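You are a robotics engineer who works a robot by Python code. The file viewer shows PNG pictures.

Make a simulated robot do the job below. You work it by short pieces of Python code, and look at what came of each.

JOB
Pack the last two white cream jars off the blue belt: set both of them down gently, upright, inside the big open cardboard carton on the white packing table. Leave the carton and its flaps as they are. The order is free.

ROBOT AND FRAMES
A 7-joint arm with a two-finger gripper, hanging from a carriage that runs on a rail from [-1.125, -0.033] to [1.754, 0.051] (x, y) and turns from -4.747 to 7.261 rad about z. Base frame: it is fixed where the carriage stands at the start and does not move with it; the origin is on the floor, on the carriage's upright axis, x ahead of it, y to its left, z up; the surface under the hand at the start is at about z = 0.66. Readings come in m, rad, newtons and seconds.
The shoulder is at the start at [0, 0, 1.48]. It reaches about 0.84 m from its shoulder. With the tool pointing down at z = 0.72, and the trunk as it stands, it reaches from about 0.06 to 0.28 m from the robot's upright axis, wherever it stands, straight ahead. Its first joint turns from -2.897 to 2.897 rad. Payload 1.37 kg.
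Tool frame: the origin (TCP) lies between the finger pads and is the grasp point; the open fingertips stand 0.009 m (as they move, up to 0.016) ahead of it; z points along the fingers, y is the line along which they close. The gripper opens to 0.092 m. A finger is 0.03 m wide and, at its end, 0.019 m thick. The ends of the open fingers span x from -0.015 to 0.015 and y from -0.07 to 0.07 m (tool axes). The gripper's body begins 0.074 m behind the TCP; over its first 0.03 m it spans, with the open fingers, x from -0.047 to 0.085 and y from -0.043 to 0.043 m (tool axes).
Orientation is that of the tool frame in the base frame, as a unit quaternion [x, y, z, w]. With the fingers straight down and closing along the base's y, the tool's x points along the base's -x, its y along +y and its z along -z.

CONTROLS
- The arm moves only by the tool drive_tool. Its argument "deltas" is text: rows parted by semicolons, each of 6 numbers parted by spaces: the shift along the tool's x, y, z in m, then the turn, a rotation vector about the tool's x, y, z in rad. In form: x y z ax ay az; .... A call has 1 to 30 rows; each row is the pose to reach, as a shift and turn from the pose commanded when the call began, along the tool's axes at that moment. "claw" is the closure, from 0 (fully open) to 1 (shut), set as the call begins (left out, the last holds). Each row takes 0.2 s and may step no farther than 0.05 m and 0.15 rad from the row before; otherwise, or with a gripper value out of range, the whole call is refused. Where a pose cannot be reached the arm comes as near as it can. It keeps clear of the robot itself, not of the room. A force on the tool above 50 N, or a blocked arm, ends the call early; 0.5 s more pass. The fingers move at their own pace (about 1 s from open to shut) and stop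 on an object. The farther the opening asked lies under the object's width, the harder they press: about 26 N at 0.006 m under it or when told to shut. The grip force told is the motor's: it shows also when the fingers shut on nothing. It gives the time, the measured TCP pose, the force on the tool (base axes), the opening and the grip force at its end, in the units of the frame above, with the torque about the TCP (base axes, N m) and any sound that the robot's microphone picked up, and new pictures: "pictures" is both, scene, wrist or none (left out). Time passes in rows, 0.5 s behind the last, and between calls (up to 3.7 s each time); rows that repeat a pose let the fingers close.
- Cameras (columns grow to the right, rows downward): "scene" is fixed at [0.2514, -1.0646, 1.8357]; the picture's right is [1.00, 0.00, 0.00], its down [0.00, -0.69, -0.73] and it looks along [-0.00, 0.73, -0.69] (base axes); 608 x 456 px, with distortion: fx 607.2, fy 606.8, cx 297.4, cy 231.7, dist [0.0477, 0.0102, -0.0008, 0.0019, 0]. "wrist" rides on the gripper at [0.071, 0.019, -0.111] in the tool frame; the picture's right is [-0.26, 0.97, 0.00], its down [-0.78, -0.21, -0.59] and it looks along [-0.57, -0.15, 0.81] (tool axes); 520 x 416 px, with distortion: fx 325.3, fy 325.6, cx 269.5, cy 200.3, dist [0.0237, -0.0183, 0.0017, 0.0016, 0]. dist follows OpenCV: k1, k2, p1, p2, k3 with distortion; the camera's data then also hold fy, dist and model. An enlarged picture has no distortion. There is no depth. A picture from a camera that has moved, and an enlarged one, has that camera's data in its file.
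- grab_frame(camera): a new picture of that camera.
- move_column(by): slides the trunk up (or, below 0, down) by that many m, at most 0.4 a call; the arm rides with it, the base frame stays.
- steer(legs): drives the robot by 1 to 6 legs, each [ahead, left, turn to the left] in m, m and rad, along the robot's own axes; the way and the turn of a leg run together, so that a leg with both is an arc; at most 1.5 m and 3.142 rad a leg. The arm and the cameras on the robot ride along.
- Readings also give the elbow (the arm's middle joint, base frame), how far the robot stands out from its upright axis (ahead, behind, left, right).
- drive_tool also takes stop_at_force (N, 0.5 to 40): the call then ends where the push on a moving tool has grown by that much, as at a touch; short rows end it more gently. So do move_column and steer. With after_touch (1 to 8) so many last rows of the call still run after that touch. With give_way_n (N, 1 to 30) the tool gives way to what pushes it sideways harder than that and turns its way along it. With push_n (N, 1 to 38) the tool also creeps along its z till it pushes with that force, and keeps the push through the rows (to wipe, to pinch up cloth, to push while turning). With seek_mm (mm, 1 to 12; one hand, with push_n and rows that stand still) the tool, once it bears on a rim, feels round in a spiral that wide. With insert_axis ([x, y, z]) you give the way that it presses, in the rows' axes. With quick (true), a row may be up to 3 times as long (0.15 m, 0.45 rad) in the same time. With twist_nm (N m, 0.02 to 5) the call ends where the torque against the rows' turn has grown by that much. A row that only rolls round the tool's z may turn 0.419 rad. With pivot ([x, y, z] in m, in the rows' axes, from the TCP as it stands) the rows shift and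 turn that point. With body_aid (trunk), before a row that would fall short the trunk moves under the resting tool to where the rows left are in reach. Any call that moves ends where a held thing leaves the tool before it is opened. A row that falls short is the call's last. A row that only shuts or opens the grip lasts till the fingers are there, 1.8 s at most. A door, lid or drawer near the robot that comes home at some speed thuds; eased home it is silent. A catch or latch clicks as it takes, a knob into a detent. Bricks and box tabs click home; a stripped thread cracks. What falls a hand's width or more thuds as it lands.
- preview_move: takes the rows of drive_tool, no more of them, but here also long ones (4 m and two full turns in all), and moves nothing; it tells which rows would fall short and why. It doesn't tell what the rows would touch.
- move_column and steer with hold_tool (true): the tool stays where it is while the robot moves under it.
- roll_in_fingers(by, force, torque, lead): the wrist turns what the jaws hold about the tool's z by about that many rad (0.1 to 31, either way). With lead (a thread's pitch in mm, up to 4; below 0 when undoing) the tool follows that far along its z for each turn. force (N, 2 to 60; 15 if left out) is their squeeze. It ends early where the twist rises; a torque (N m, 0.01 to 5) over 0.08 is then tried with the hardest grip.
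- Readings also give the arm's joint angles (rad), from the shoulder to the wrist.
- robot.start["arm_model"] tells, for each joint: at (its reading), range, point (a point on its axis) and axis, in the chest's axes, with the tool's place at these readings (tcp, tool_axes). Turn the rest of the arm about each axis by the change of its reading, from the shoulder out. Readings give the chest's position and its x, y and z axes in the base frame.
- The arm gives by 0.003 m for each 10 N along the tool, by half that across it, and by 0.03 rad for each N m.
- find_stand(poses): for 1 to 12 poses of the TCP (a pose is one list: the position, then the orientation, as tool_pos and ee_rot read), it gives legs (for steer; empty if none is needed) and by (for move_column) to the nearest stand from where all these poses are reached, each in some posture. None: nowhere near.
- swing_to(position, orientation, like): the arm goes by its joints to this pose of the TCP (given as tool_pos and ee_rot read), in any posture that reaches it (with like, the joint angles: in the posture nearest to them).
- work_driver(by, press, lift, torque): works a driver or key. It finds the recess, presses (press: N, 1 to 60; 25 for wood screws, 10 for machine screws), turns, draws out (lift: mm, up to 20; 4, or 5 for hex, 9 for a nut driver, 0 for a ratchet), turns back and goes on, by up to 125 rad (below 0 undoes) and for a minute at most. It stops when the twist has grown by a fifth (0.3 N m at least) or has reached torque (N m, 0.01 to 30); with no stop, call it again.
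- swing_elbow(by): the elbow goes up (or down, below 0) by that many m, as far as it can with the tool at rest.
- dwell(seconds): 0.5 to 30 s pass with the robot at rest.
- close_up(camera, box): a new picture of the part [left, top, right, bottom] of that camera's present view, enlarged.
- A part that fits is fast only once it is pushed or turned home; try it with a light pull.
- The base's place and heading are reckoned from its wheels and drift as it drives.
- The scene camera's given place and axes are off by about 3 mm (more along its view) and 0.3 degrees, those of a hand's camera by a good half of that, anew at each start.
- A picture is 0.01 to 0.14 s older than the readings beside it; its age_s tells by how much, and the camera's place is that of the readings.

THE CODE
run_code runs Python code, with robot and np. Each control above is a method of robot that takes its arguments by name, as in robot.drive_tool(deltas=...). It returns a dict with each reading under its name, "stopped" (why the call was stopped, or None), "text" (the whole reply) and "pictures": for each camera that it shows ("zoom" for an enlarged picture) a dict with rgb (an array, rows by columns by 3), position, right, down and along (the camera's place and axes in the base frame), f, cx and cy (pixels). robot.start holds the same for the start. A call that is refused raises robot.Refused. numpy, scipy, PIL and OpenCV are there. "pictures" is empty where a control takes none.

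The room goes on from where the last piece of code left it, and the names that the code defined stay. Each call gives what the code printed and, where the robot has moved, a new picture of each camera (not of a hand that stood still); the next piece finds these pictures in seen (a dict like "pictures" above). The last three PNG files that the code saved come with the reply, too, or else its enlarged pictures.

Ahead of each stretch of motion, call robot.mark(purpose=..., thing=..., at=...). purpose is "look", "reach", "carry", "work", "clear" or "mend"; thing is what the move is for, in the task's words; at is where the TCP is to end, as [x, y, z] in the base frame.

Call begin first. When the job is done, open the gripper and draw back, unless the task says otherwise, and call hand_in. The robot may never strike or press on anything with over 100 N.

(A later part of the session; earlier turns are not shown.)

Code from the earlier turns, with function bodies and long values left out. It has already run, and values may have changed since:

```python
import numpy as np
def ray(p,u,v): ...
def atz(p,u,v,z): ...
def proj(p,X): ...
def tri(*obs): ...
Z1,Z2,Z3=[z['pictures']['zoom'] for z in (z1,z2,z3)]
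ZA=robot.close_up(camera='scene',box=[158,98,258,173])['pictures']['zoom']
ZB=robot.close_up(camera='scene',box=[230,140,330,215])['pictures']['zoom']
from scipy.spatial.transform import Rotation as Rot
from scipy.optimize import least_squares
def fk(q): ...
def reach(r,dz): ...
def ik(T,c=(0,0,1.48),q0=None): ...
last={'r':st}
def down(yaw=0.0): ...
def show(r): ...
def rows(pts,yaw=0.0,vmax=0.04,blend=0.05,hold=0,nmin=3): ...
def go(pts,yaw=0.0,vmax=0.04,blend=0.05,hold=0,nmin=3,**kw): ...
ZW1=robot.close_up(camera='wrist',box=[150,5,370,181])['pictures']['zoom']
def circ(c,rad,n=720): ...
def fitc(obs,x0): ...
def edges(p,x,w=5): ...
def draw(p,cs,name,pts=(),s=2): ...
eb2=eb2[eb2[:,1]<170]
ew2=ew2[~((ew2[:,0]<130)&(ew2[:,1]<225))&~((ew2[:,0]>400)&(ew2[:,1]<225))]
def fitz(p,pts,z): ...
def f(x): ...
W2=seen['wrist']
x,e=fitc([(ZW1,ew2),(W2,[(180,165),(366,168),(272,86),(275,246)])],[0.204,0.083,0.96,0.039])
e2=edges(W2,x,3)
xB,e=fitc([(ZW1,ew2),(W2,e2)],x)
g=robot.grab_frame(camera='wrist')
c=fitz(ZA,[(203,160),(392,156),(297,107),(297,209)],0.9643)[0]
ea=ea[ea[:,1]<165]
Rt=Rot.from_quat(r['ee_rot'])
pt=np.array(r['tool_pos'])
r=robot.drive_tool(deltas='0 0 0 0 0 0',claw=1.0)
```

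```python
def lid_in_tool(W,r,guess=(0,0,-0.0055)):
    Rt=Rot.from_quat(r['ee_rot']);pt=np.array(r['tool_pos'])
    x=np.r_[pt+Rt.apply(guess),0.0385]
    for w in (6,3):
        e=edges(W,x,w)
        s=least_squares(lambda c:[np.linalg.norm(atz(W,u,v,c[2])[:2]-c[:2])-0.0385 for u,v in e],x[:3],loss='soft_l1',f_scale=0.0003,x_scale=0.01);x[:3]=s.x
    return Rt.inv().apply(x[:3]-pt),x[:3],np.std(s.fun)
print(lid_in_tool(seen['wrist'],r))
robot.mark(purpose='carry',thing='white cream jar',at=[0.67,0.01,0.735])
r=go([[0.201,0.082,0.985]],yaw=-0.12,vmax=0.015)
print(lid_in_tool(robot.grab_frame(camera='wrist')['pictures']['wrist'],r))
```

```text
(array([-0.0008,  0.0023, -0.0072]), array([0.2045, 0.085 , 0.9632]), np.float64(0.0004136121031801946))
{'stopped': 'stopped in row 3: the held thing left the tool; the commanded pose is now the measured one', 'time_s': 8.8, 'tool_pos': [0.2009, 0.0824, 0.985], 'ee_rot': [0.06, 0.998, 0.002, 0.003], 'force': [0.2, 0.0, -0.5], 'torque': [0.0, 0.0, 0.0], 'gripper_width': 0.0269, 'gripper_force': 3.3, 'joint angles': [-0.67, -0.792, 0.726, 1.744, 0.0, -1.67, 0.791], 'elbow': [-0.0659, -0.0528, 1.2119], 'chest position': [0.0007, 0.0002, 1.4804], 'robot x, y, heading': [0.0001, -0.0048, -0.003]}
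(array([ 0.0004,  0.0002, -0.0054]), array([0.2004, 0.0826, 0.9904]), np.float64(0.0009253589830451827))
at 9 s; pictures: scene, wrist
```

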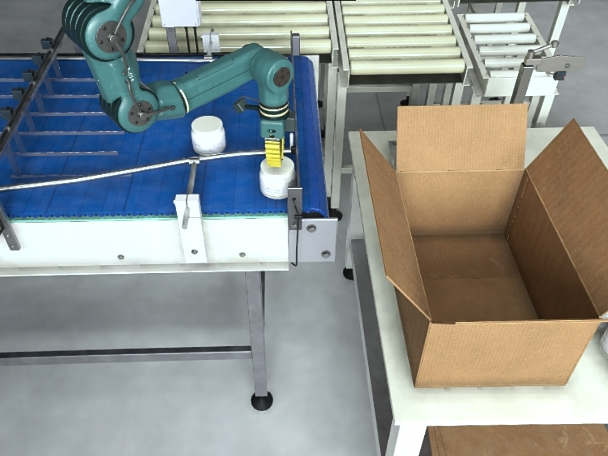

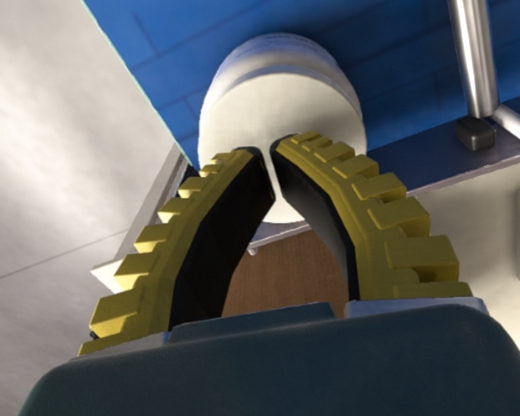

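```python
print(r['text'])
W3=seen['wrist'];r3=r
Rt=Rot.from_quat(r['ee_rot']);pt=np.array(r['tool_pos'])
def fing(uv,x=0.0148):
    o,d=ray(W3,*uv);o=Rt.inv().apply(o-pt);d=Rt.inv().apply(d);return (o+d*(x-o[0])/d[0])[1:]
print('cam in tool',Rt.inv().apply(W3['position']-pt))
print('grip right',[fing(uv) for uv in [(364,292),(372,235),(377,195),(372,155),(362,126)]])
print('grip left',[fing(uv) for uv in [(167,325),(163,265),(164,220),(170,190),(176,168)]])
print('shut right',[fing(uv) for uv in [(349,300),(342,245),(318,200),(275,165),(272,145)]])
print('shut left',[fing(uv) for uv in [(182,322),(190,262),(212,212),(250,168),(260,150)]])
c=fitz(W3,[(199,145),(366,145),(280,73),(285,223)],0.9616);print(c)
z=robot.close_up(camera='scene',box=[230,140,330,215])
import os;print(sorted(os.listdir('.')))
```

```text
time_s: 8.8
tool_pos: [0.2009, 0.0824, 0.985]
ee_rot: [0.06, 0.998, 0.002, 0.003]
force: [0.2, 0.0, -0.5]
torque: [0.0, 0.0, 0.0]
gripper_width: 0.0269
gripper_force: 3.3
joint angles: [-0.67, -0.792, 0.726, 1.744, 0.0, -1.67, 0.791]
elbow: [-0.0659, -0.0528, 1.2119]
joints allow a turn about the tool's z of: [2.094, -3.665]
trunk travel left (down, up): [-0.519, 0.141]
robot x, y, heading: [0.0001, -0.0048, -0.003]
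stands out: [0.33, 0.171, 0.174, 0.15]
chest position: [0.0007, 0.0002, 1.4804]
chest axes: [[1.0, 0.0, 0.0], [0.0, 1.0, 0.0], [0.0, 0.0, 1.0]]
stopped in row 3: the held thing left the tool; the commanded pose is now the measured one
cam in tool [ 0.0715  0.0193 -0.1096]
grip right [array([ 0.0235, -0.0673]), array([ 0.029 , -0.0519]), array([ 0.034 , -0.0373]), array([ 0.0379, -0.0165]), array([0.0398, 0.0053])]
grip left [array([-0.0198, -0.0672]), array([-0.0263, -0.0479]), array([-0.0321, -0.0268]), array([-0.035 , -0.0081]), array([-0.0368,  0.009 ])]
shut right [array([ 0.0203, -0.0686]), array([ 0.0217, -0.0533]), array([ 0.0183, -0.034 ]), array([ 0.0059, -0.0082]), array([0.005 , 0.0082])]
shut left [array([-0.0162, -0.0671]), array([-0.0182, -0.0488]), array([-0.015 , -0.0283]), array([-0.0035, -0.006 ]), array([0.    , 0.0064])]
(array([0.2027, 0.088 , 0.0384]), np.float64(0.00016))
['.link', '.mark', '.new', '.shown', 'a.png', 'b.png', 'now.json', 'pics', 'printed.txt']
at 9 s; pictures: 034_zoom.png
```

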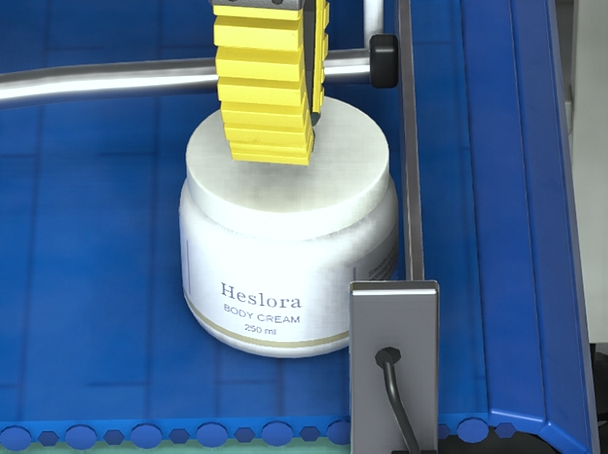

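```python
robot.mark(purpose='mend',thing='white cream jar',at=[0.2024,0.086,0.926])
r=go([[0.2024,0.086,0.985]],yaw=-0.12,nmin=4,claw=0.0)
assert r['gripper_width']>0.088
r=go([[0.2024,0.086,0.926]],yaw=-0.12,vmax=0.008,stop_at_force=6)
z=robot.close_up(camera='scene',box=[215,120,345,218])
```

```text
{'stopped': None, 'time_s': 10.0, 'tool_pos': [0.203, 0.0852, 0.986], 'ee_rot': [0.06, 0.998, 0.003, 0.0], 'force': [0.4, 0.2, 0.4], 'torque': [0.0, -0.03, 0.01], 'gripper_width': 0.0919, 'gripper_force': 0.1, 'joint angles': [-0.672, -0.777, 0.73, 1.731, 0.002, -1.681, 0.794], 'elbow': [-0.0643, -0.0488, 1.211], 'chest position': [0.0007, 0.0002, 1.4804], 'robot x, y, heading': [0.0001, -0.0048, -0.003]}
{'stopped': "stopped in row 12: the force on the tool changed by as much as was asked; the commanded pose now lies on the row's line, as far along as the tool got", 'time_s': 13.4, 'tool_pos': [0.2012, 0.0861, 0.93], 'ee_rot': [0.06, 0.998, -0.003, -0.001], 'force': [-0.6, -0.8, -0.7], 'torque': [-0.01, 0.02, 0.02], 'gripper_width': 0.0938, 'gripper_force': 2.3, 'joint angles': [-0.688, -0.705, 0.632, 1.587, -0.005, -1.52, 0.81], 'elbow': [-0.0611, -0.0517, 1.2003], 'chest position': [0.0007, 0.0002, 1.4802], 'robot x, y, heading': [0.0001, -0.0048, -0.003]}
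at 13 s; pictures: scene, wrist, 039_zoom.png
```

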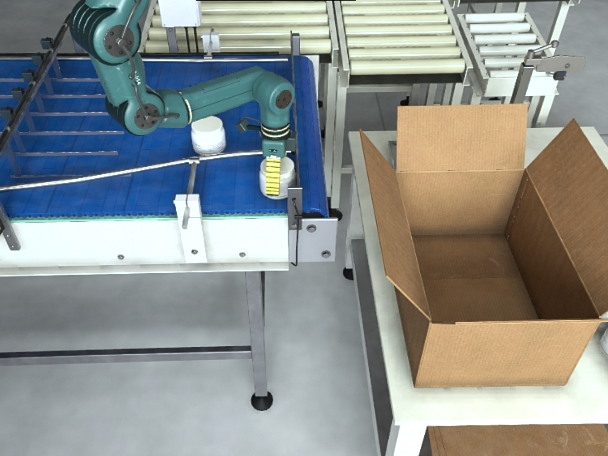

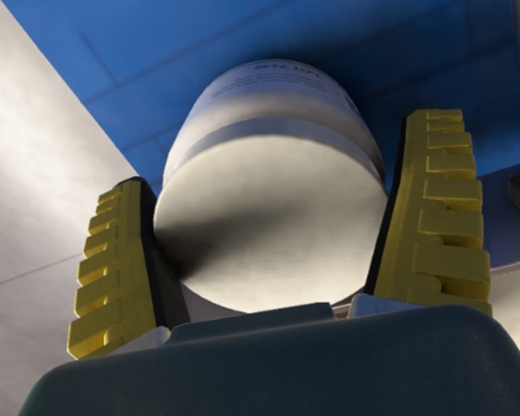

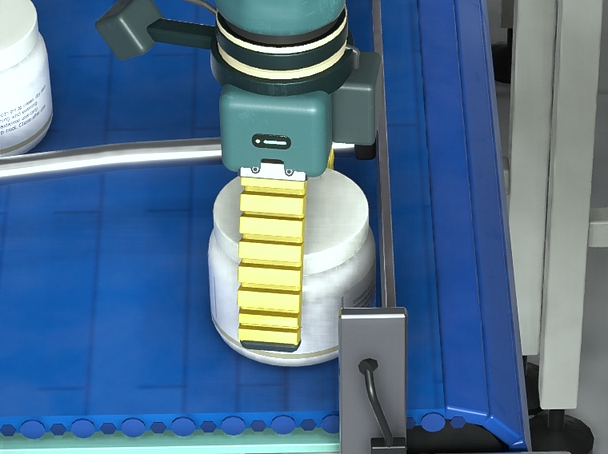

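```python
r=robot.drive_tool(deltas='0 0 0 0 0 0',claw=1.0);last['r']=r;show(r);print(r.get('mean force'))
Wg=r['pictures'].get('wrist') or robot.grab_frame(camera='wrist')['pictures']['wrist']
print(lid_in_tool(Wg,r,(0,0.002,-0.031)))
z=robot.close_up(camera='scene',box=[215,120,345,218])
```

```text
{'stopped': None, 'time_s': 14.5, 'tool_pos': [0.2015, 0.0856, 0.9305], 'ee_rot': [0.06, 0.998, -0.003, -0.002], 'force': [0.1, 0.0, 0.2], 'torque': [-0.02, -0.01, 0.0], 'gripper_width': 0.0865, 'gripper_force': 21.4, 'joint angles': [-0.684, -0.703, 0.634, 1.587, -0.003, -1.524, 0.805], 'elbow': [-0.0592, -0.0463, 1.2019], 'chest position': [0.0007, 0.0002, 1.4804], 'robot x, y, heading': [0.0001, -0.0048, -0.003]}
[-0.18, -0.13, -0.08]
(array([-0.002 ,  0.0007, -0.0306]), array([0.2037, 0.0862, 0.9611]), np.float64(0.0009030059975369859))
at 14 s; pictures: scene, wrist, 043_zoom.png
```

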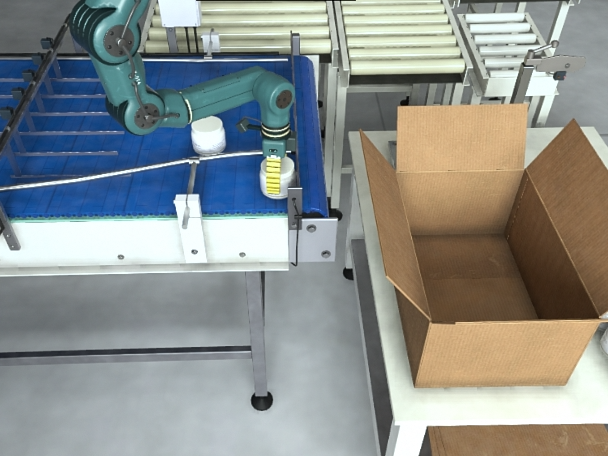

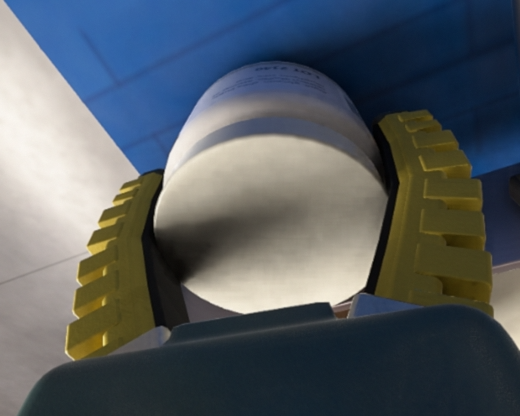

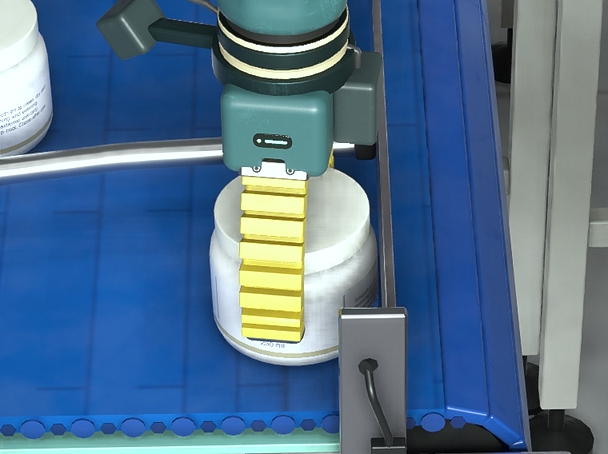

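```python
Wg=seen['wrist']
robot.mark(purpose='carry',thing='white cream jar',at=[0.67,0.01,0.71])
r=go([[0.2005,0.0856,0.9455]],yaw=-0.12,vmax=0.006,hold=2);print(r.get('mean force'))
Wl=robot.grab_frame(camera='wrist')['pictures']['wrist']
print(lid_in_tool(Wl,r,(-0.002,0.001,-0.031)))
z=robot.close_up(camera='scene',box=[215,120,345,218])
```

```text
{'stopped': None, 'time_s': 16.4, 'tool_pos': [0.2004, 0.0864, 0.9452], 'ee_rot': [0.06, 0.998, 0.0, 0.002], 'force': [0.0, 0.0, -3.1], 'torque': [0.02, 0.01, 0.03], 'gripper_width': 0.0865, 'gripper_force': 20.9, 'joint angles': [-0.686, -0.737, 0.658, 1.637, -0.002, -1.553, 0.808], 'elbow': [-0.0652, -0.0519, 1.2012], 'chest position': [0.0006, 0.0002, 1.4803], 'robot x, y, heading': [0.0001, -0.0048, -0.003]}
[0.2, 0.4, -2.87]
(array([-0.001 , -0.0004, -0.0305]), array([0.2012, 0.0859, 0.9757]), np.float64(0.0008199063717129517))
at 16 s; pictures: scene, wrist, 048_zoom.png
```

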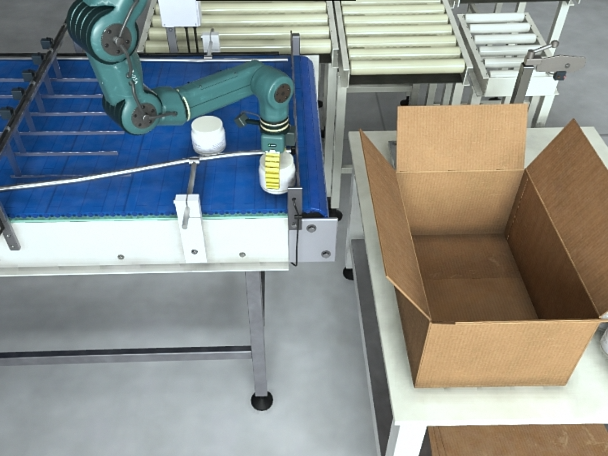

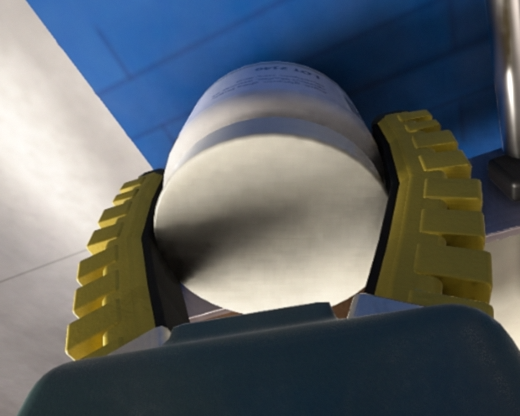

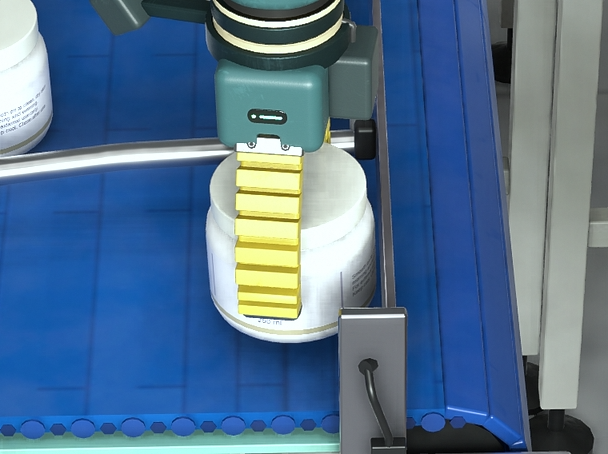

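```python
o,d=ray(Z2,287,272);print('left flap near tip',o+d*(-0.322-o[1])/d[1])
robot.mark(purpose='carry',thing='white cream jar',at=[0.675,0.015,0.71])
r=go([[0.2,0.086,1.07],[0.2,0.005,1.12]],yaw=0.0,vmax=0.03,blend=0.05)
Wl=robot.grab_frame(camera='wrist')['pictures']['wrist']
li=lid_in_tool(Wl,r,(-0.001,0.0,-0.0305));print(li)
assert r['stopped'] is None and r['gripper_width']>0.085 and li[0][2]<-0.028
r=robot.steer(legs=[[0.48,0.0142,0]]);last['r']=r;show(r)
```

```text
left flap near tip [ 0.411  -0.322   1.0264]
{'stopped': None, 'time_s': 19.0, 'tool_pos': [0.1999, 0.0036, 1.1197], 'ee_rot': [0.0, 1.0, -0.001, 0.0], 'force': [0.1, 0.4, -3.7], 'torque': [-0.03, -0.01, 0.03], 'gripper_width': 0.0865, 'gripper_force': 21.0, 'joint angles': [-0.335, -1.028, 1.103, 1.951, -0.002, -2.028, 0.333], 'elbow': [-0.0817, -0.0277, 1.2469], 'chest position': [0.0007, 0.0002, 1.4803], 'robot x, y, heading': [0.0001, -0.0048, -0.003]}
(array([-0.0002,  0.0018, -0.0308]), array([0.2001, 0.0055, 1.1505]), np.float64(0.0009337356772718701))
{'stopped': None, 'time_s': 21.9, 'tool_pos': [0.6828, 0.0204, 1.121], 'ee_rot': [-0.003, 1.0, -0.001, 0.0], 'force': [-0.2, 0.4, -2.7], 'torque': [-0.03, -0.01, 0.0], 'gripper_width': 0.0865, 'gripper_force': 21.1, 'joint angles': [-0.337, -1.047, 1.127, 1.937, -0.003, -2.018, 0.337], 'elbow': [0.3993, -0.0167, 1.2452], 'chest position': [0.4828, 0.0143, 1.4795], 'robot x, y, heading': [0.4833, 0.014, 0.003]}
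at 22 s; pictures: scene, wrist
```

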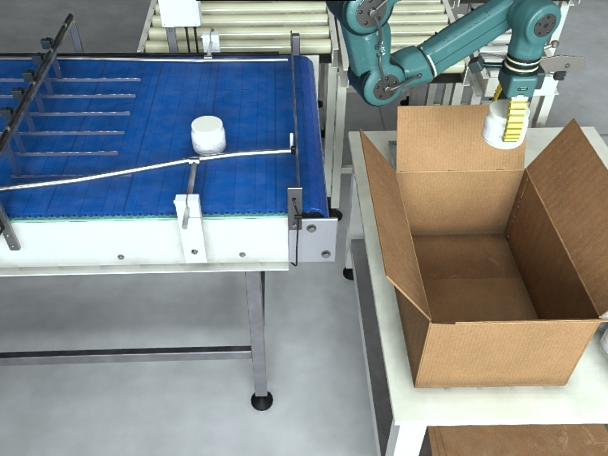

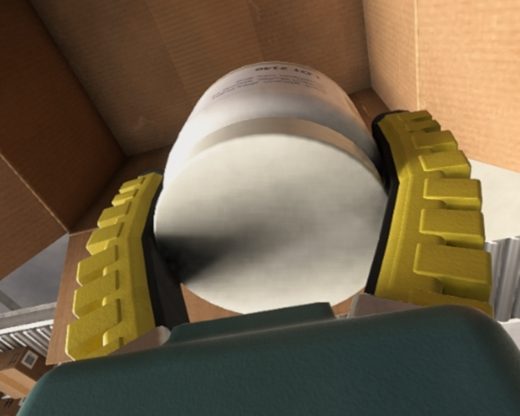

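```python
W4=seen['wrist']
print('floor far right',tri((Z2,459,210),(W4,370,88)))
print('top near right',tri((Z2,595,335),(W4,68,232)))
print('floor near right',atz(W4,126,156,0.665))
print(lid_in_tool(W4,r,(-0.001,0.001,-0.0305)))
c=np.array(r['chest position'])
for T in ([0.68,0.02,0.95],[0.68,0.02,0.85],[0.68,0.02,0.75],[0.68,0.02,0.70],[0.68,0.02,0.69]):
    x=ik(T,c)
    if x is None: print(T,None);continue
    P,R=fk([-0.337,x[0],x[1],x[2],0,x[3],0]);print(T,x,'\n',(P+c)[[2,3,4,5]])
print(robot.preview_move(deltas=rows([[0.68,0.02,0.69]]))['text'])
z=robot.close_up(camera='scene',box=[395,215,555,335])
```

```text
floor far right (array([0.8204, 0.157 , 0.6774]), [0.0002, 0.0002])
top near right (array([ 0.836 , -0.3117,  0.8902]), [0.0023, 0.0023])
floor near right [ 0.8356 -0.3122  0.665 ]
(array([-0.0015,  0.0007, -0.0318]), array([0.6843, 0.0211, 1.1528]), np.float64(0.0009582081205359705))
[0.68, 0.02, 0.95] [-0.5657  0.2092  1.9902 -1.6338] 
 [[ 0.4039 -0.0133  1.348 ]
 [ 0.3836 -0.0205  1.1896]
 [ 0.4735  0.011   1.1605]
 [ 0.68    0.0194  1.173 ]]
[0.68, 0.02, 0.85] [-0.5188  0.2583  1.5612 -1.3007] 
 [[ 0.4098 -0.0112  1.3442]
 [ 0.4039 -0.0134  1.1845]
 [ 0.4799  0.0133  1.1258]
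 [ 0.68    0.0194  1.073 ]]
[0.68, 0.02, 0.75] [-0.3423  0.295   0.9771 -0.9297] 
 [[ 0.4334 -0.003   1.3327]
 [ 0.4595  0.0061  1.1753]
 [ 0.5102  0.0239  1.0915]
 [ 0.68    0.0194  0.973 ]]
[0.68, 0.02, 0.7] [-0.094   0.1661  0.6092 -0.6814] 
 [[0.469  0.0095 1.3243]
 [0.5126 0.0247 1.1714]
 [0.5423 0.0351 1.0769]
 [0.68   0.0194 0.923 ]]
[0.68, 0.02, 0.69] [ 0.0088  0.0617  0.5486 -0.6191] 
 [[0.4841 0.0148 1.3237]
 [0.5274 0.0299 1.1706]
 [0.5515 0.0384 1.0743]
 [0.68   0.0194 0.913 ]]
every row is in reach
at 22 s; pictures: scene, wrist, 056_zoom.png
```

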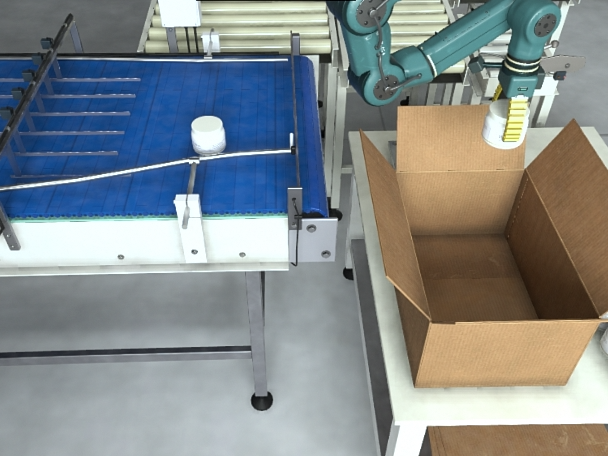

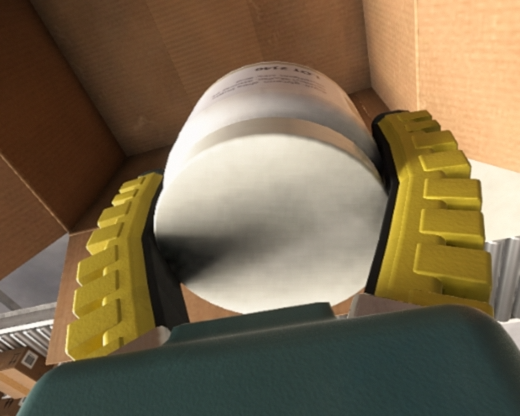

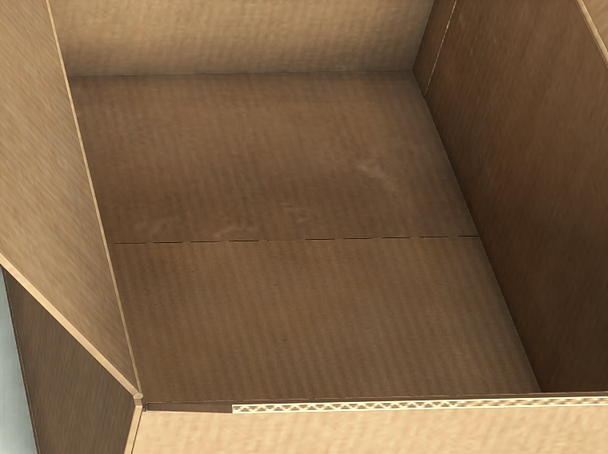

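```python
robot.mark(purpose='carry',thing='white cream jar',at=[0.678,0.02,0.712])
r=go([[0.678,0.02,0.735]],vmax=0.038)
assert r['stopped'] is None
r=go([[0.678,0.02,0.698]],vmax=0.0035,stop_at_force=3.0)
z=robot.close_up(camera='scene',box=[400,190,560,310])
```

```text
{'stopped': None, 'time_s': 25.5, 'tool_pos': [0.6779, 0.0202, 0.7341], 'ee_rot': [0.002, 1.0, -0.001, -0.001], 'force': [0.3, 0.2, -2.6], 'torque': [0.02, -0.02, 0.02], 'gripper_width': 0.0865, 'gripper_force': 21.1, 'joint angles': [-0.342, -0.309, 0.321, 0.836, -0.002, -0.85, 0.354], 'elbow': [0.4719, 0.0103, 1.1768], 'chest position': [0.4833, 0.0143, 1.4795], 'robot x, y, heading': [0.4838, 0.0141, 0.003]}
{'stopped': "stopped in row 13: the force on the tool changed by as much as was asked; the commanded pose now lies on the row's line, as far along as the tool got", 'time_s': 28.6, 'tool_pos': [0.6787, 0.0206, 0.7078], 'ee_rot': [0.002, 1.0, -0.001, -0.001], 'force': [-0.2, 0.3, -2.6], 'torque': [0.01, 0.01, 0.02], 'gripper_width': 0.0865, 'gripper_force': 21.3, 'joint angles': [-0.342, -0.152, 0.204, 0.67, -0.003, -0.724, 0.353], 'elbow': [0.5036, 0.0207, 1.1704], 'chest position': [0.4832, 0.0143, 1.4794], 'robot x, y, heading': [0.4838, 0.0141, 0.003]}
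at 29 s; pictures: scene, wrist, 062_zoom.png
```

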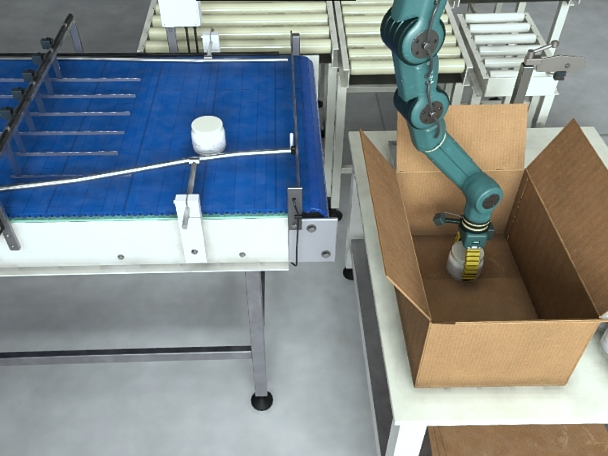

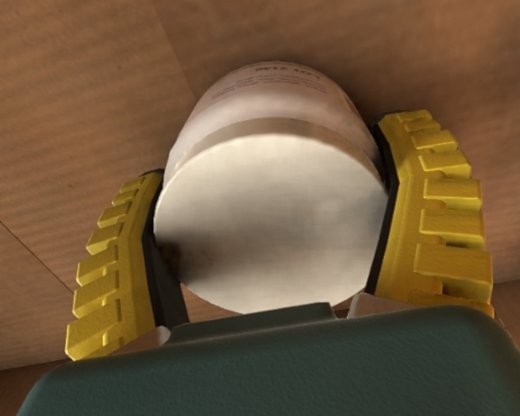

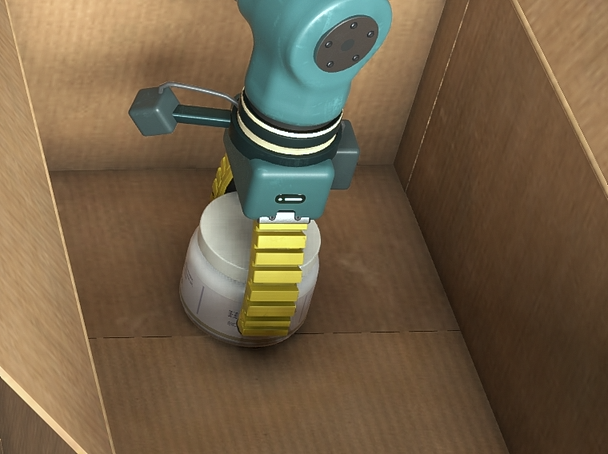

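```python
r=robot.drive_tool(deltas='0 0 0.0015 0 0 0');last['r']=r;show(r)
if r['force'][2]>-1.2:
    robot.mark(purpose='clear',thing='white cream jar',at=[0.68,0.04,1.09])
    r=robot.drive_tool(deltas='0 0 0 0 0 0',claw=0.0);last['r']=r;show(r)
```

```text
{'stopped': None, 'time_s': 28.9, 'tool_pos': [0.6786, 0.0208, 0.7075], 'ee_rot': [0.002, 1.0, -0.001, -0.001], 'force': [0.6, 0.4, 2.8], 'torque': [-0.07, 0.18, 0.03], 'gripper_width': 0.0865, 'gripper_force': 21.2, 'joint angles': [-0.344, -0.148, 0.202, 0.667, -0.003, -0.724, 0.356], 'elbow': [0.5033, 0.0193, 1.1716], 'chest position': [0.4827, 0.0148, 1.4809], 'robot x, y, heading': [0.4838, 0.0141, 0.003]}
{'stopped': None, 'time_s': 29.9, 'tool_pos': [0.6786, 0.0208, 0.7082], 'ee_rot': [0.002, 1.0, -0.001, 0.0], 'force': [0.8, -0.6, 1.9], 'torque': [-0.04, -0.03, 0.03], 'gripper_width': 0.0935, 'gripper_force': 0.7, 'joint angles': [-0.344, -0.155, 0.206, 0.672, -0.005, -0.726, 0.356], 'elbow': [0.502, 0.0199, 1.1733], 'chest position': [0.4826, 0.0148, 1.4808], 'robot x, y, heading': [0.4838, 0.0141, 0.003]}
at 30 s; pictures: scene, wrist
```

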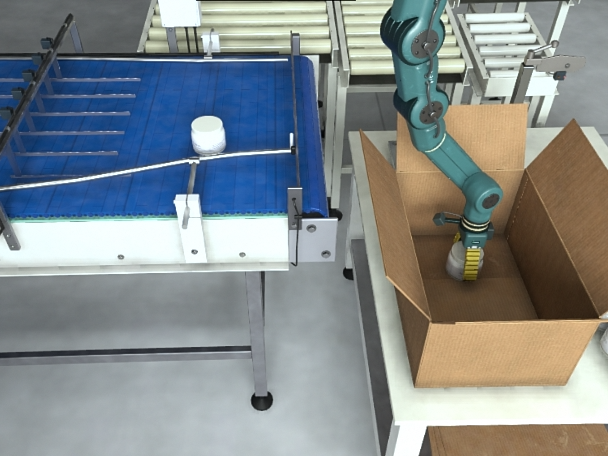

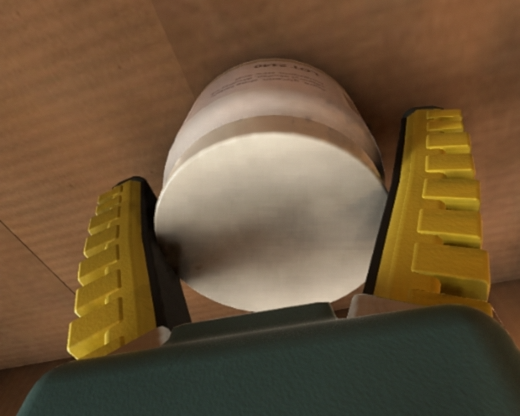

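```python
print('rail',[atz(ZA,u,v,0.9366) for u,v in [(220,378),(300,360),(400,343)]])
robot.mark(purpose='clear',thing='white cream jar in the carton',at=[0.6786,0.0208,1.095])
r=go([[0.6786,0.0208,1.095]],vmax=0.042)
assert r['stopped'] is None and r['tool_pos'][2]>1.085 and r['force'][2]>-1.6
robot.mark(purpose='reach',thing='second white cream jar',at=[0.017,0.26,0.932])
r=robot.steer(legs=[[-0.53,-0.0139,0]]);last['r']=r;show(r)
assert r['stopped'] is None
r=go([[0.017,0.26,1.06],[0.017,0.26,1.0]],vmax=0.04)
```

```text
rail [array([-0.0047,  0.1431,  0.9366]), array([0.0265, 0.1553, 0.9366]), array([0.0662, 0.1671, 0.9366])]
{'stopped': None, 'time_s': 33.2, 'tool_pos': [0.6763, 0.0182, 1.0932], 'ee_rot': [-0.003, 1.0, 0.0, 0.001], 'force': [-0.2, 0.3, 0.4], 'torque': [-0.03, 0.01, 0.0], 'gripper_width': 0.0919, 'gripper_force': 0.1, 'joint angles': [-0.333, -1.018, 1.0, 1.969, 0.0, -1.95, 0.333], 'elbow': [0.3915, -0.0195, 1.2441], 'chest position': [0.4832, 0.0145, 1.4794], 'robot x, y, heading': [0.4838, 0.0141, 0.003]}
{'stopped': None, 'time_s': 36.3, 'tool_pos': [0.1535, 0.0024, 1.0929], 'ee_rot': [-0.005, 1.0, 0.0, 0.001], 'force': [-1.0, -0.2, -0.3], 'torque': [0.01, -0.01, 0.01], 'gripper_width': 0.0919, 'gripper_force': 0.0, 'joint angles': [-0.333, -1.018, 0.998, 1.967, 0.0, -1.948, 0.333], 'elbow': [-0.1349, -0.0341, 1.2394], 'chest position': [-0.0394, -0.0021, 1.4795], 'robot x, y, heading': [-0.0425, 0.0021, 0.011]}
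{'stopped': None, 'time_s': 39.3, 'tool_pos': [0.0169, 0.261, 1.0005], 'ee_rot': [0.0, 1.0, -0.002, -0.001], 'force': [0.1, 0.2, 0.1], 'torque': [-0.03, 0.0, -0.04], 'gripper_width': 0.0919, 'gripper_force': 0.1, 'joint angles': [-1.571, -0.663, 0.862, 1.536, 0.002, -1.737, 1.581], 'elbow': [-0.0394, -0.0336, 1.2088], 'chest position': [-0.0399, -0.0022, 1.4795], 'robot x, y, heading': [-0.0429, 0.002, 0.011]}
at 39 s; pictures: scene, wrist
```

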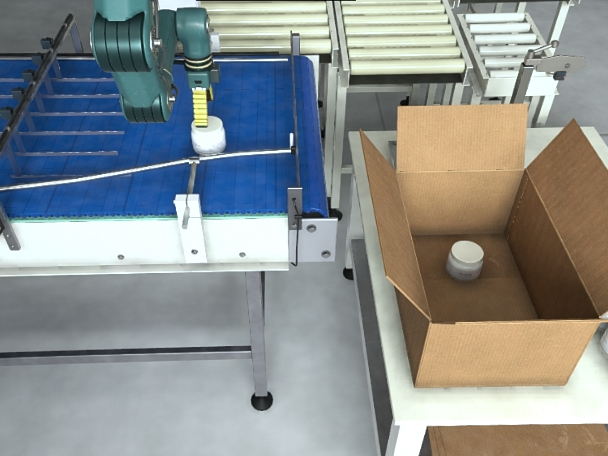

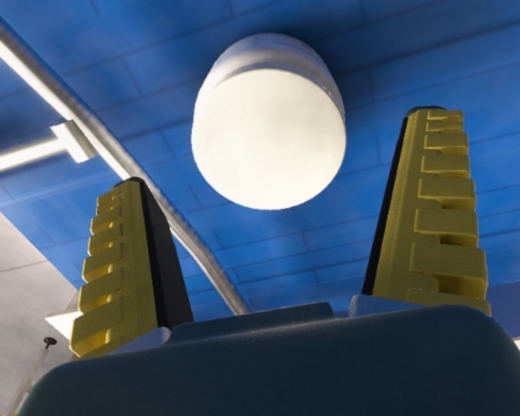

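```python
W5=seen['wrist']
c=fitz(W5,[(191,140),(346,140),(270,68),(272,210)],0.9616)[0]
e5=edges(W5,np.array([c[0],c[1],0.9616,c[2]]),3);cA,e=fitz(W5,e5,0.9616);print(c,cA,e)
print('rail',[atz(W5,u,v,0.9366) for u,v in [(90,125),(130,168),(200,252)]])
draw(W5,[[cA[0],cA[1],0.9616,cA[2]]],'a.png',e5)
```

```text
[0.0187 0.2605 0.0387] [0.0186 0.2603 0.0385] 0.00025
rail [array([-0.0092,  0.1642,  0.9366]), array([0.0216, 0.1719, 0.9366]), array([0.0997, 0.1859, 0.9366])]
at 39 s; pictures: a.png
```

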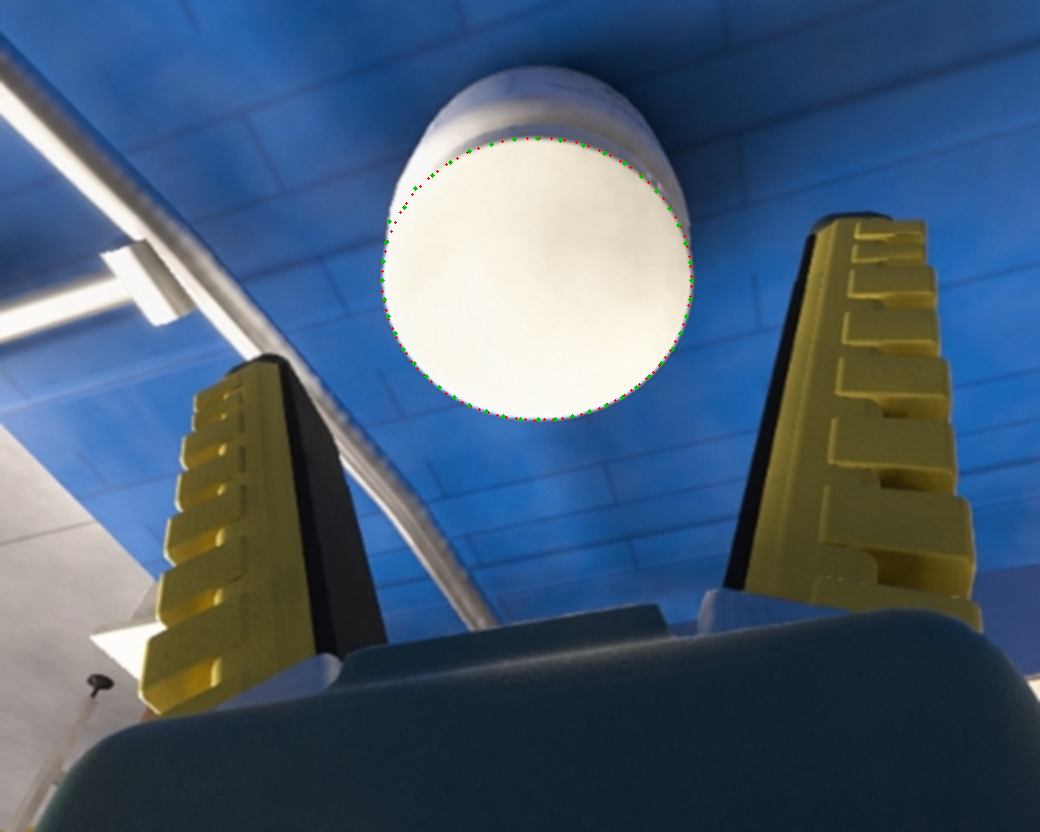

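```python
robot.mark(purpose='reach',thing='second white cream jar',at=[0.018,0.2592,0.93])
r=go([[0.018,0.2592,0.93]],vmax=0.015)
assert r['stopped'] is None
r=robot.drive_tool(deltas='0 0 0 0 0 0',claw=1.0);last['r']=r;show(r);print(r.get('mean force'))
print(lid_in_tool(robot.grab_frame(camera='wrist')['pictures']['wrist'],r,(0,0.001,-0.031)))
z=robot.close_up(camera='scene',box=[150,80,280,178])
```

```text
{'stopped': None, 'time_s': 41.3, 'tool_pos': [0.0184, 0.2602, 0.9308], 'ee_rot': [0.001, 1.0, 0.0, 0.0], 'force': [2.0, -1.3, 5.0], 'torque': [-0.06, -0.03, -0.02], 'gripper_width': 0.0931, 'gripper_force': 0.9, 'joint angles': [-1.569, -0.586, 0.733, 1.382, 0.0, -1.527, 1.58], 'elbow': [-0.0412, -0.0306, 1.1971], 'chest position': [-0.0396, -0.0023, 1.4795], 'robot x, y, heading': [-0.0429, 0.002, 0.011]}
{'stopped': None, 'time_s': 42.4, 'tool_pos': [0.0173, 0.2602, 0.9292], 'ee_rot': [0.001, 1.0, 0.0, 0.0], 'force': [-0.1, 0.0, -0.5], 'torque': [-0.08, 0.06, -0.02], 'gripper_width': 0.0861, 'gripper_force': 21.0, 'joint angles': [-1.571, -0.585, 0.731, 1.381, 0.0, -1.525, 1.58], 'elbow': [-0.0412, -0.0306, 1.1971], 'chest position': [-0.0399, -0.0021, 1.4794], 'robot x, y, heading': [-0.0429, 0.002, 0.011]}
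[0.49, -0.6, 2.14]
(array([-0.001 ,  0.001 , -0.0302]), array([0.0183, 0.2612, 0.9594]), np.float64(0.000791959528312652))
at 42 s; pictures: scene, wrist, 077_zoom.png
```

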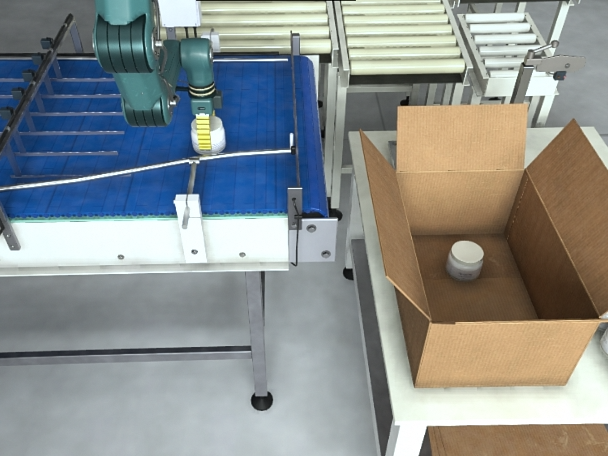

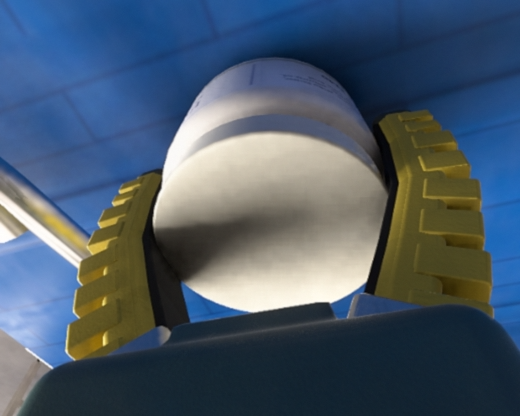

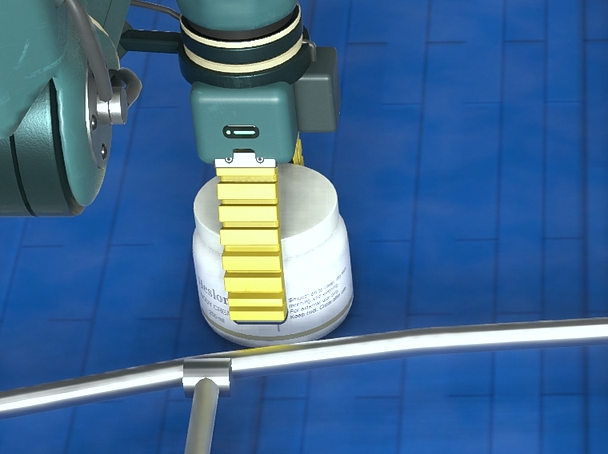

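```python
print(ik([0.677,-0.138,0.70],[0.525,0.015,1.4795]))
robot.mark(purpose='carry',thing='second white cream jar',at=[0.677,-0.138,0.708])
r=go([[0.0173,0.26,1.06],[0.172,0.04,1.115]],vmax=0.032,blend=0.06)
li=lid_in_tool(robot.grab_frame(camera='wrist')['pictures']['wrist'],r,(-0.001,0.001,-0.0302));print(li)
assert r['stopped'] is None and r['gripper_width']>0.085 and li[0][2]<-0.028 and r['force'][2]<-1.5
r=robot.steer(legs=[[0.565,0.0103,0]]);last['r']=r;show(r)
```

```text
[-0.0048  0.1382  0.5322 -0.6656]
{'stopped': None, 'time_s': 46.6, 'tool_pos': [0.1732, 0.0385, 1.115], 'ee_rot': [0.0, 1.0, 0.001, 0.0], 'force': [-0.4, 0.6, -3.2], 'torque': [0.0, 0.01, 0.01], 'gripper_width': 0.0861, 'gripper_force': 20.8, 'joint angles': [-0.456, -0.955, 1.11, 1.874, 0.003, -2.026, 0.466], 'elbow': [-0.1001, -0.0337, 1.2404], 'chest position': [-0.0399, -0.0022, 1.4795], 'robot x, y, heading': [-0.0429, 0.002, 0.011]}
(array([ 0.0012,  0.0009, -0.0303]), array([0.172 , 0.0394, 1.1453]), np.float64(0.000737489939130957))
{'stopped': None, 'time_s': 49.8, 'tool_pos': [0.7316, 0.0579, 1.1148], 'ee_rot': [-0.008, 1.0, 0.001, 0.001], 'force': [-0.3, -0.5, -2.0], 'torque': [0.0, -0.05, -0.01], 'gripper_width': 0.0861, 'gripper_force': 20.9, 'joint angles': [-0.457, -0.955, 1.11, 1.873, 0.003, -2.026, 0.468], 'elbow': [0.4594, -0.0172, 1.2385], 'chest position': [0.52, 0.0144, 1.4781], 'robot x, y, heading': [0.5204, 0.015, 0.023]}
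at 50 s; pictures: scene, wrist
```

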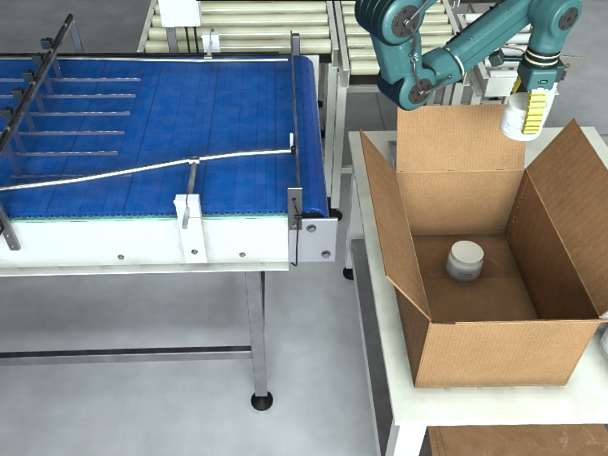

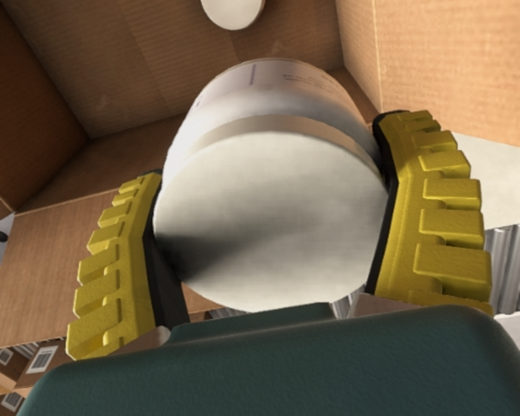

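```python
robot.mark(purpose='carry',thing='second white cream jar',at=[0.674,-0.135,0.7075])
print(robot.preview_move(deltas=rows([[0.674,-0.135,0.93],[0.674,-0.135,0.70]],blend=0.09))['text'])
r=go([[0.674,-0.135,0.93],[0.674,-0.135,0.722]],vmax=0.038,blend=0.09)
assert r['stopped'] is None
r=go([[0.674,-0.135,0.707]],vmax=0.0035,stop_at_force=10.0)
if r['force'][2]>-1.0:
    robot.mark(purpose='clear',thing='second white cream jar',at=[0.674,-0.135,1.09])
    r=robot.drive_tool(deltas='0 0 0 0 0 0',claw=0.0);last['r']=r;show(r)
z=robot.close_up(camera='scene',box=[400,215,560,335])
```

```text
every row is in reach
{'stopped': None, 'time_s': 54.1, 'tool_pos': [0.6712, -0.133, 0.7214], 'ee_rot': [0.0, 1.0, -0.002, -0.002], 'force': [0.0, 0.2, -3.3], 'torque': [0.0, 0.0, -0.01], 'gripper_width': 0.0861, 'gripper_force': 21.3, 'joint angles': [0.504, -0.175, 0.243, 0.733, -0.007, -0.803, -0.471], 'elbow': [0.5355, 0.0044, 1.1753], 'chest position': [0.5203, 0.0145, 1.4781], 'robot x, y, heading': [0.5207, 0.015, 0.023]}
{'stopped': None, 'time_s': 55.8, 'tool_pos': [0.677, -0.1363, 0.7055], 'ee_rot': [0.001, 1.0, 0.002, 0.001], 'force': [1.2, -1.1, -3.0], 'torque': [-0.01, 0.01, 0.01], 'gripper_width': 0.0861, 'gripper_force': 21.0, 'joint angles': [0.513, -0.054, 0.161, 0.616, 0.009, -0.723, -0.492], 'elbow': [0.5577, -0.0037, 1.1731], 'chest position': [0.5204, 0.0144, 1.4781], 'robot x, y, heading': [0.5207, 0.015, 0.023]}
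at 56 s; pictures: scene, wrist, 089_zoom.png
```

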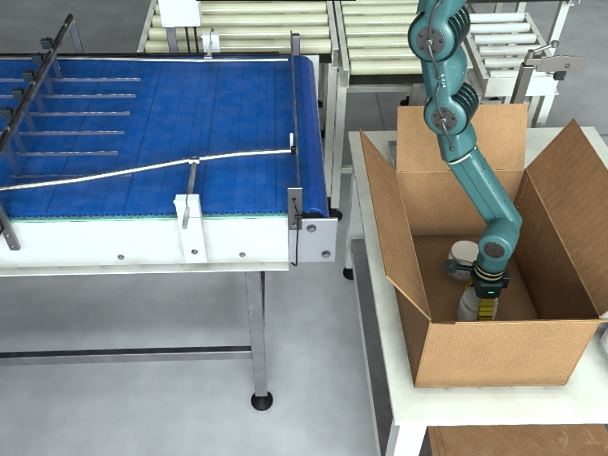

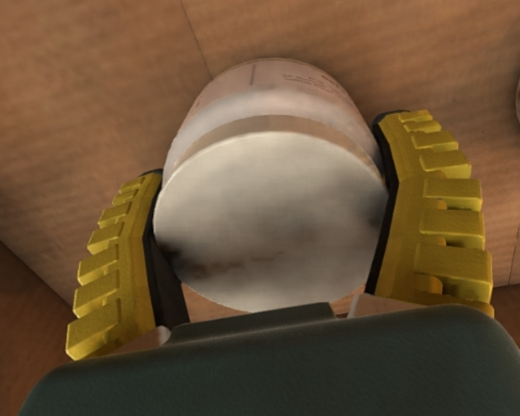

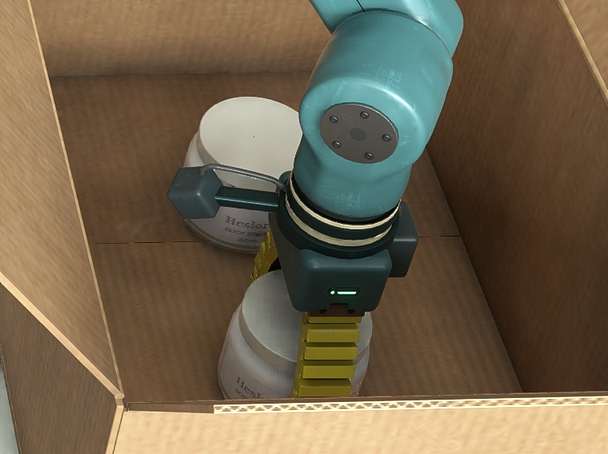

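```python
r=robot.drive_tool(deltas='0 0 0.0015 0 0 0');last['r']=r;show(r)
if r['force'][2]>-1.0:
    robot.mark(purpose='clear',thing='second white cream jar',at=[0.676,-0.136,1.07])
    r=robot.drive_tool(deltas='0 0 0 0 0 0',claw=0.0);last['r']=r;show(r)
```

```text
{'stopped': None, 'time_s': 56.2, 'tool_pos': [0.6778, -0.1356, 0.7073], 'ee_rot': [0.001, 1.0, 0.001, 0.0], 'force': [-1.9, 1.6, 2.8], 'torque': [-0.12, 0.09, -0.04], 'gripper_width': 0.0861, 'gripper_force': 21.1, 'joint angles': [0.513, -0.047, 0.157, 0.609, 0.003, -0.721, -0.487], 'elbow': [0.5595, -0.0053, 1.1739], 'chest position': [0.5205, 0.0146, 1.4782], 'robot x, y, heading': [0.5207, 0.015, 0.023]}
{'stopped': None, 'time_s': 57.1, 'tool_pos': [0.6776, -0.1371, 0.7076], 'ee_rot': [0.001, 1.0, 0.0, 0.001], 'force': [-0.6, -0.2, 2.3], 'torque': [-0.07, 0.0, 0.02], 'gripper_width': 0.0933, 'gripper_force': 1.3, 'joint angles': [0.513, -0.052, 0.161, 0.616, 0.002, -0.723, -0.487], 'elbow': [0.5608, -0.0055, 1.1733], 'chest position': [0.5204, 0.0145, 1.4781], 'robot x, y, heading': [0.5207, 0.015, 0.023]}
at 57 s; pictures: scene, wrist
```

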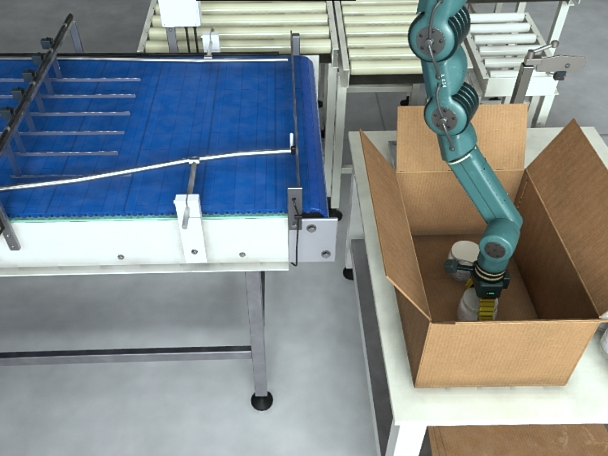

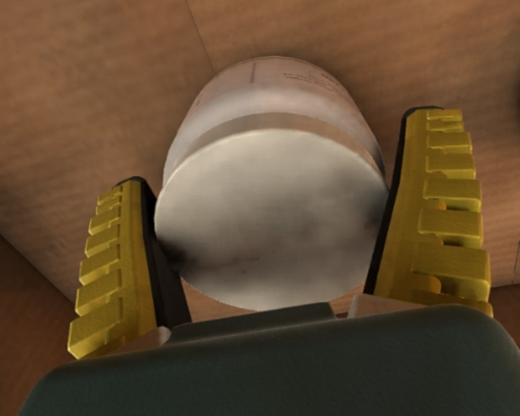

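```python
robot.mark(purpose='clear',thing='second white cream jar',at=[0.6776,-0.137,1.08])
r=go([[0.6776,-0.137,1.08]],vmax=0.042)
z=robot.close_up(camera='scene',box=[400,215,560,335])
z=robot.close_up(camera='scene',box=[340,90,608,400])
```

```text
{'stopped': None, 'time_s': 60.2, 'tool_pos': [0.6754, -0.137, 1.078], 'ee_rot': [0.001, 1.0, 0.001, 0.001], 'force': [-0.3, -0.1, -0.3], 'torque': [0.01, -0.02, -0.03], 'gripper_width': 0.0917, 'gripper_force': 0.0, 'joint angles': [0.522, -0.929, 1.019, 1.834, 0.002, -1.923, -0.494], 'elbow': [0.4543, 0.0518, 1.2347], 'chest position': [0.5205, 0.0144, 1.4781], 'robot x, y, heading': [0.5207, 0.015, 0.023]}
at 60 s; pictures: scene, wrist, 096_zoom.png, 097_zoom.png
```

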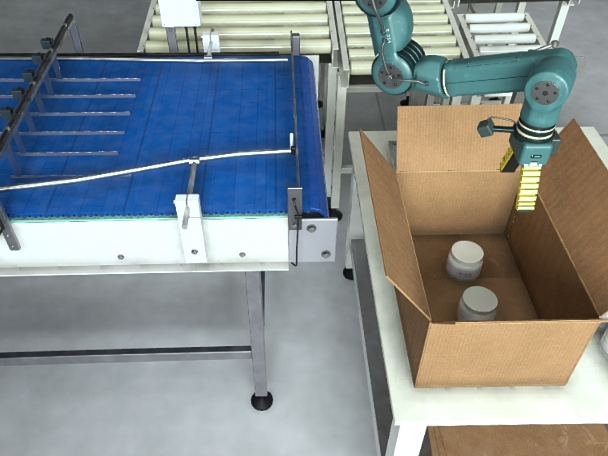

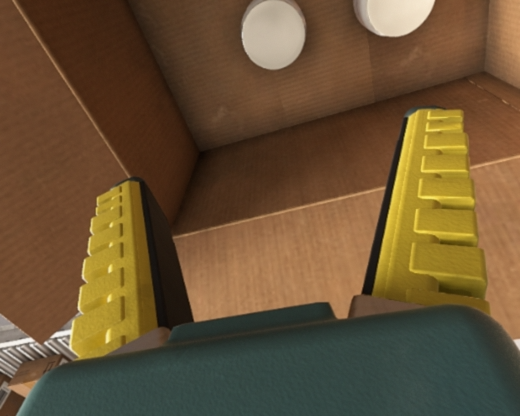

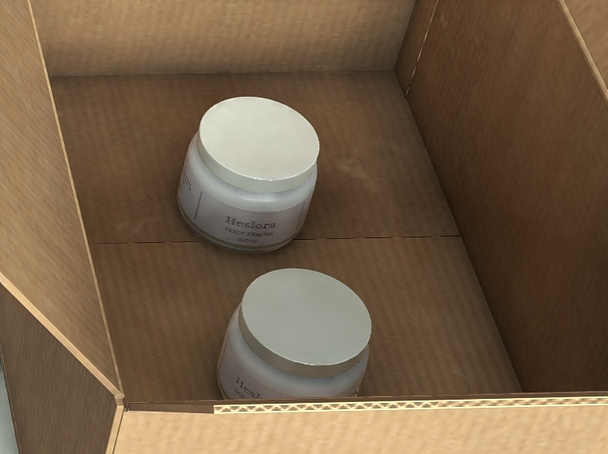

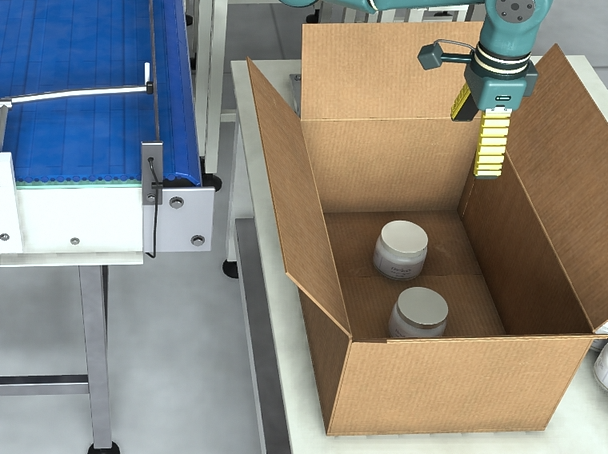

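Request:
hand_in()

```text
Handed in.
```

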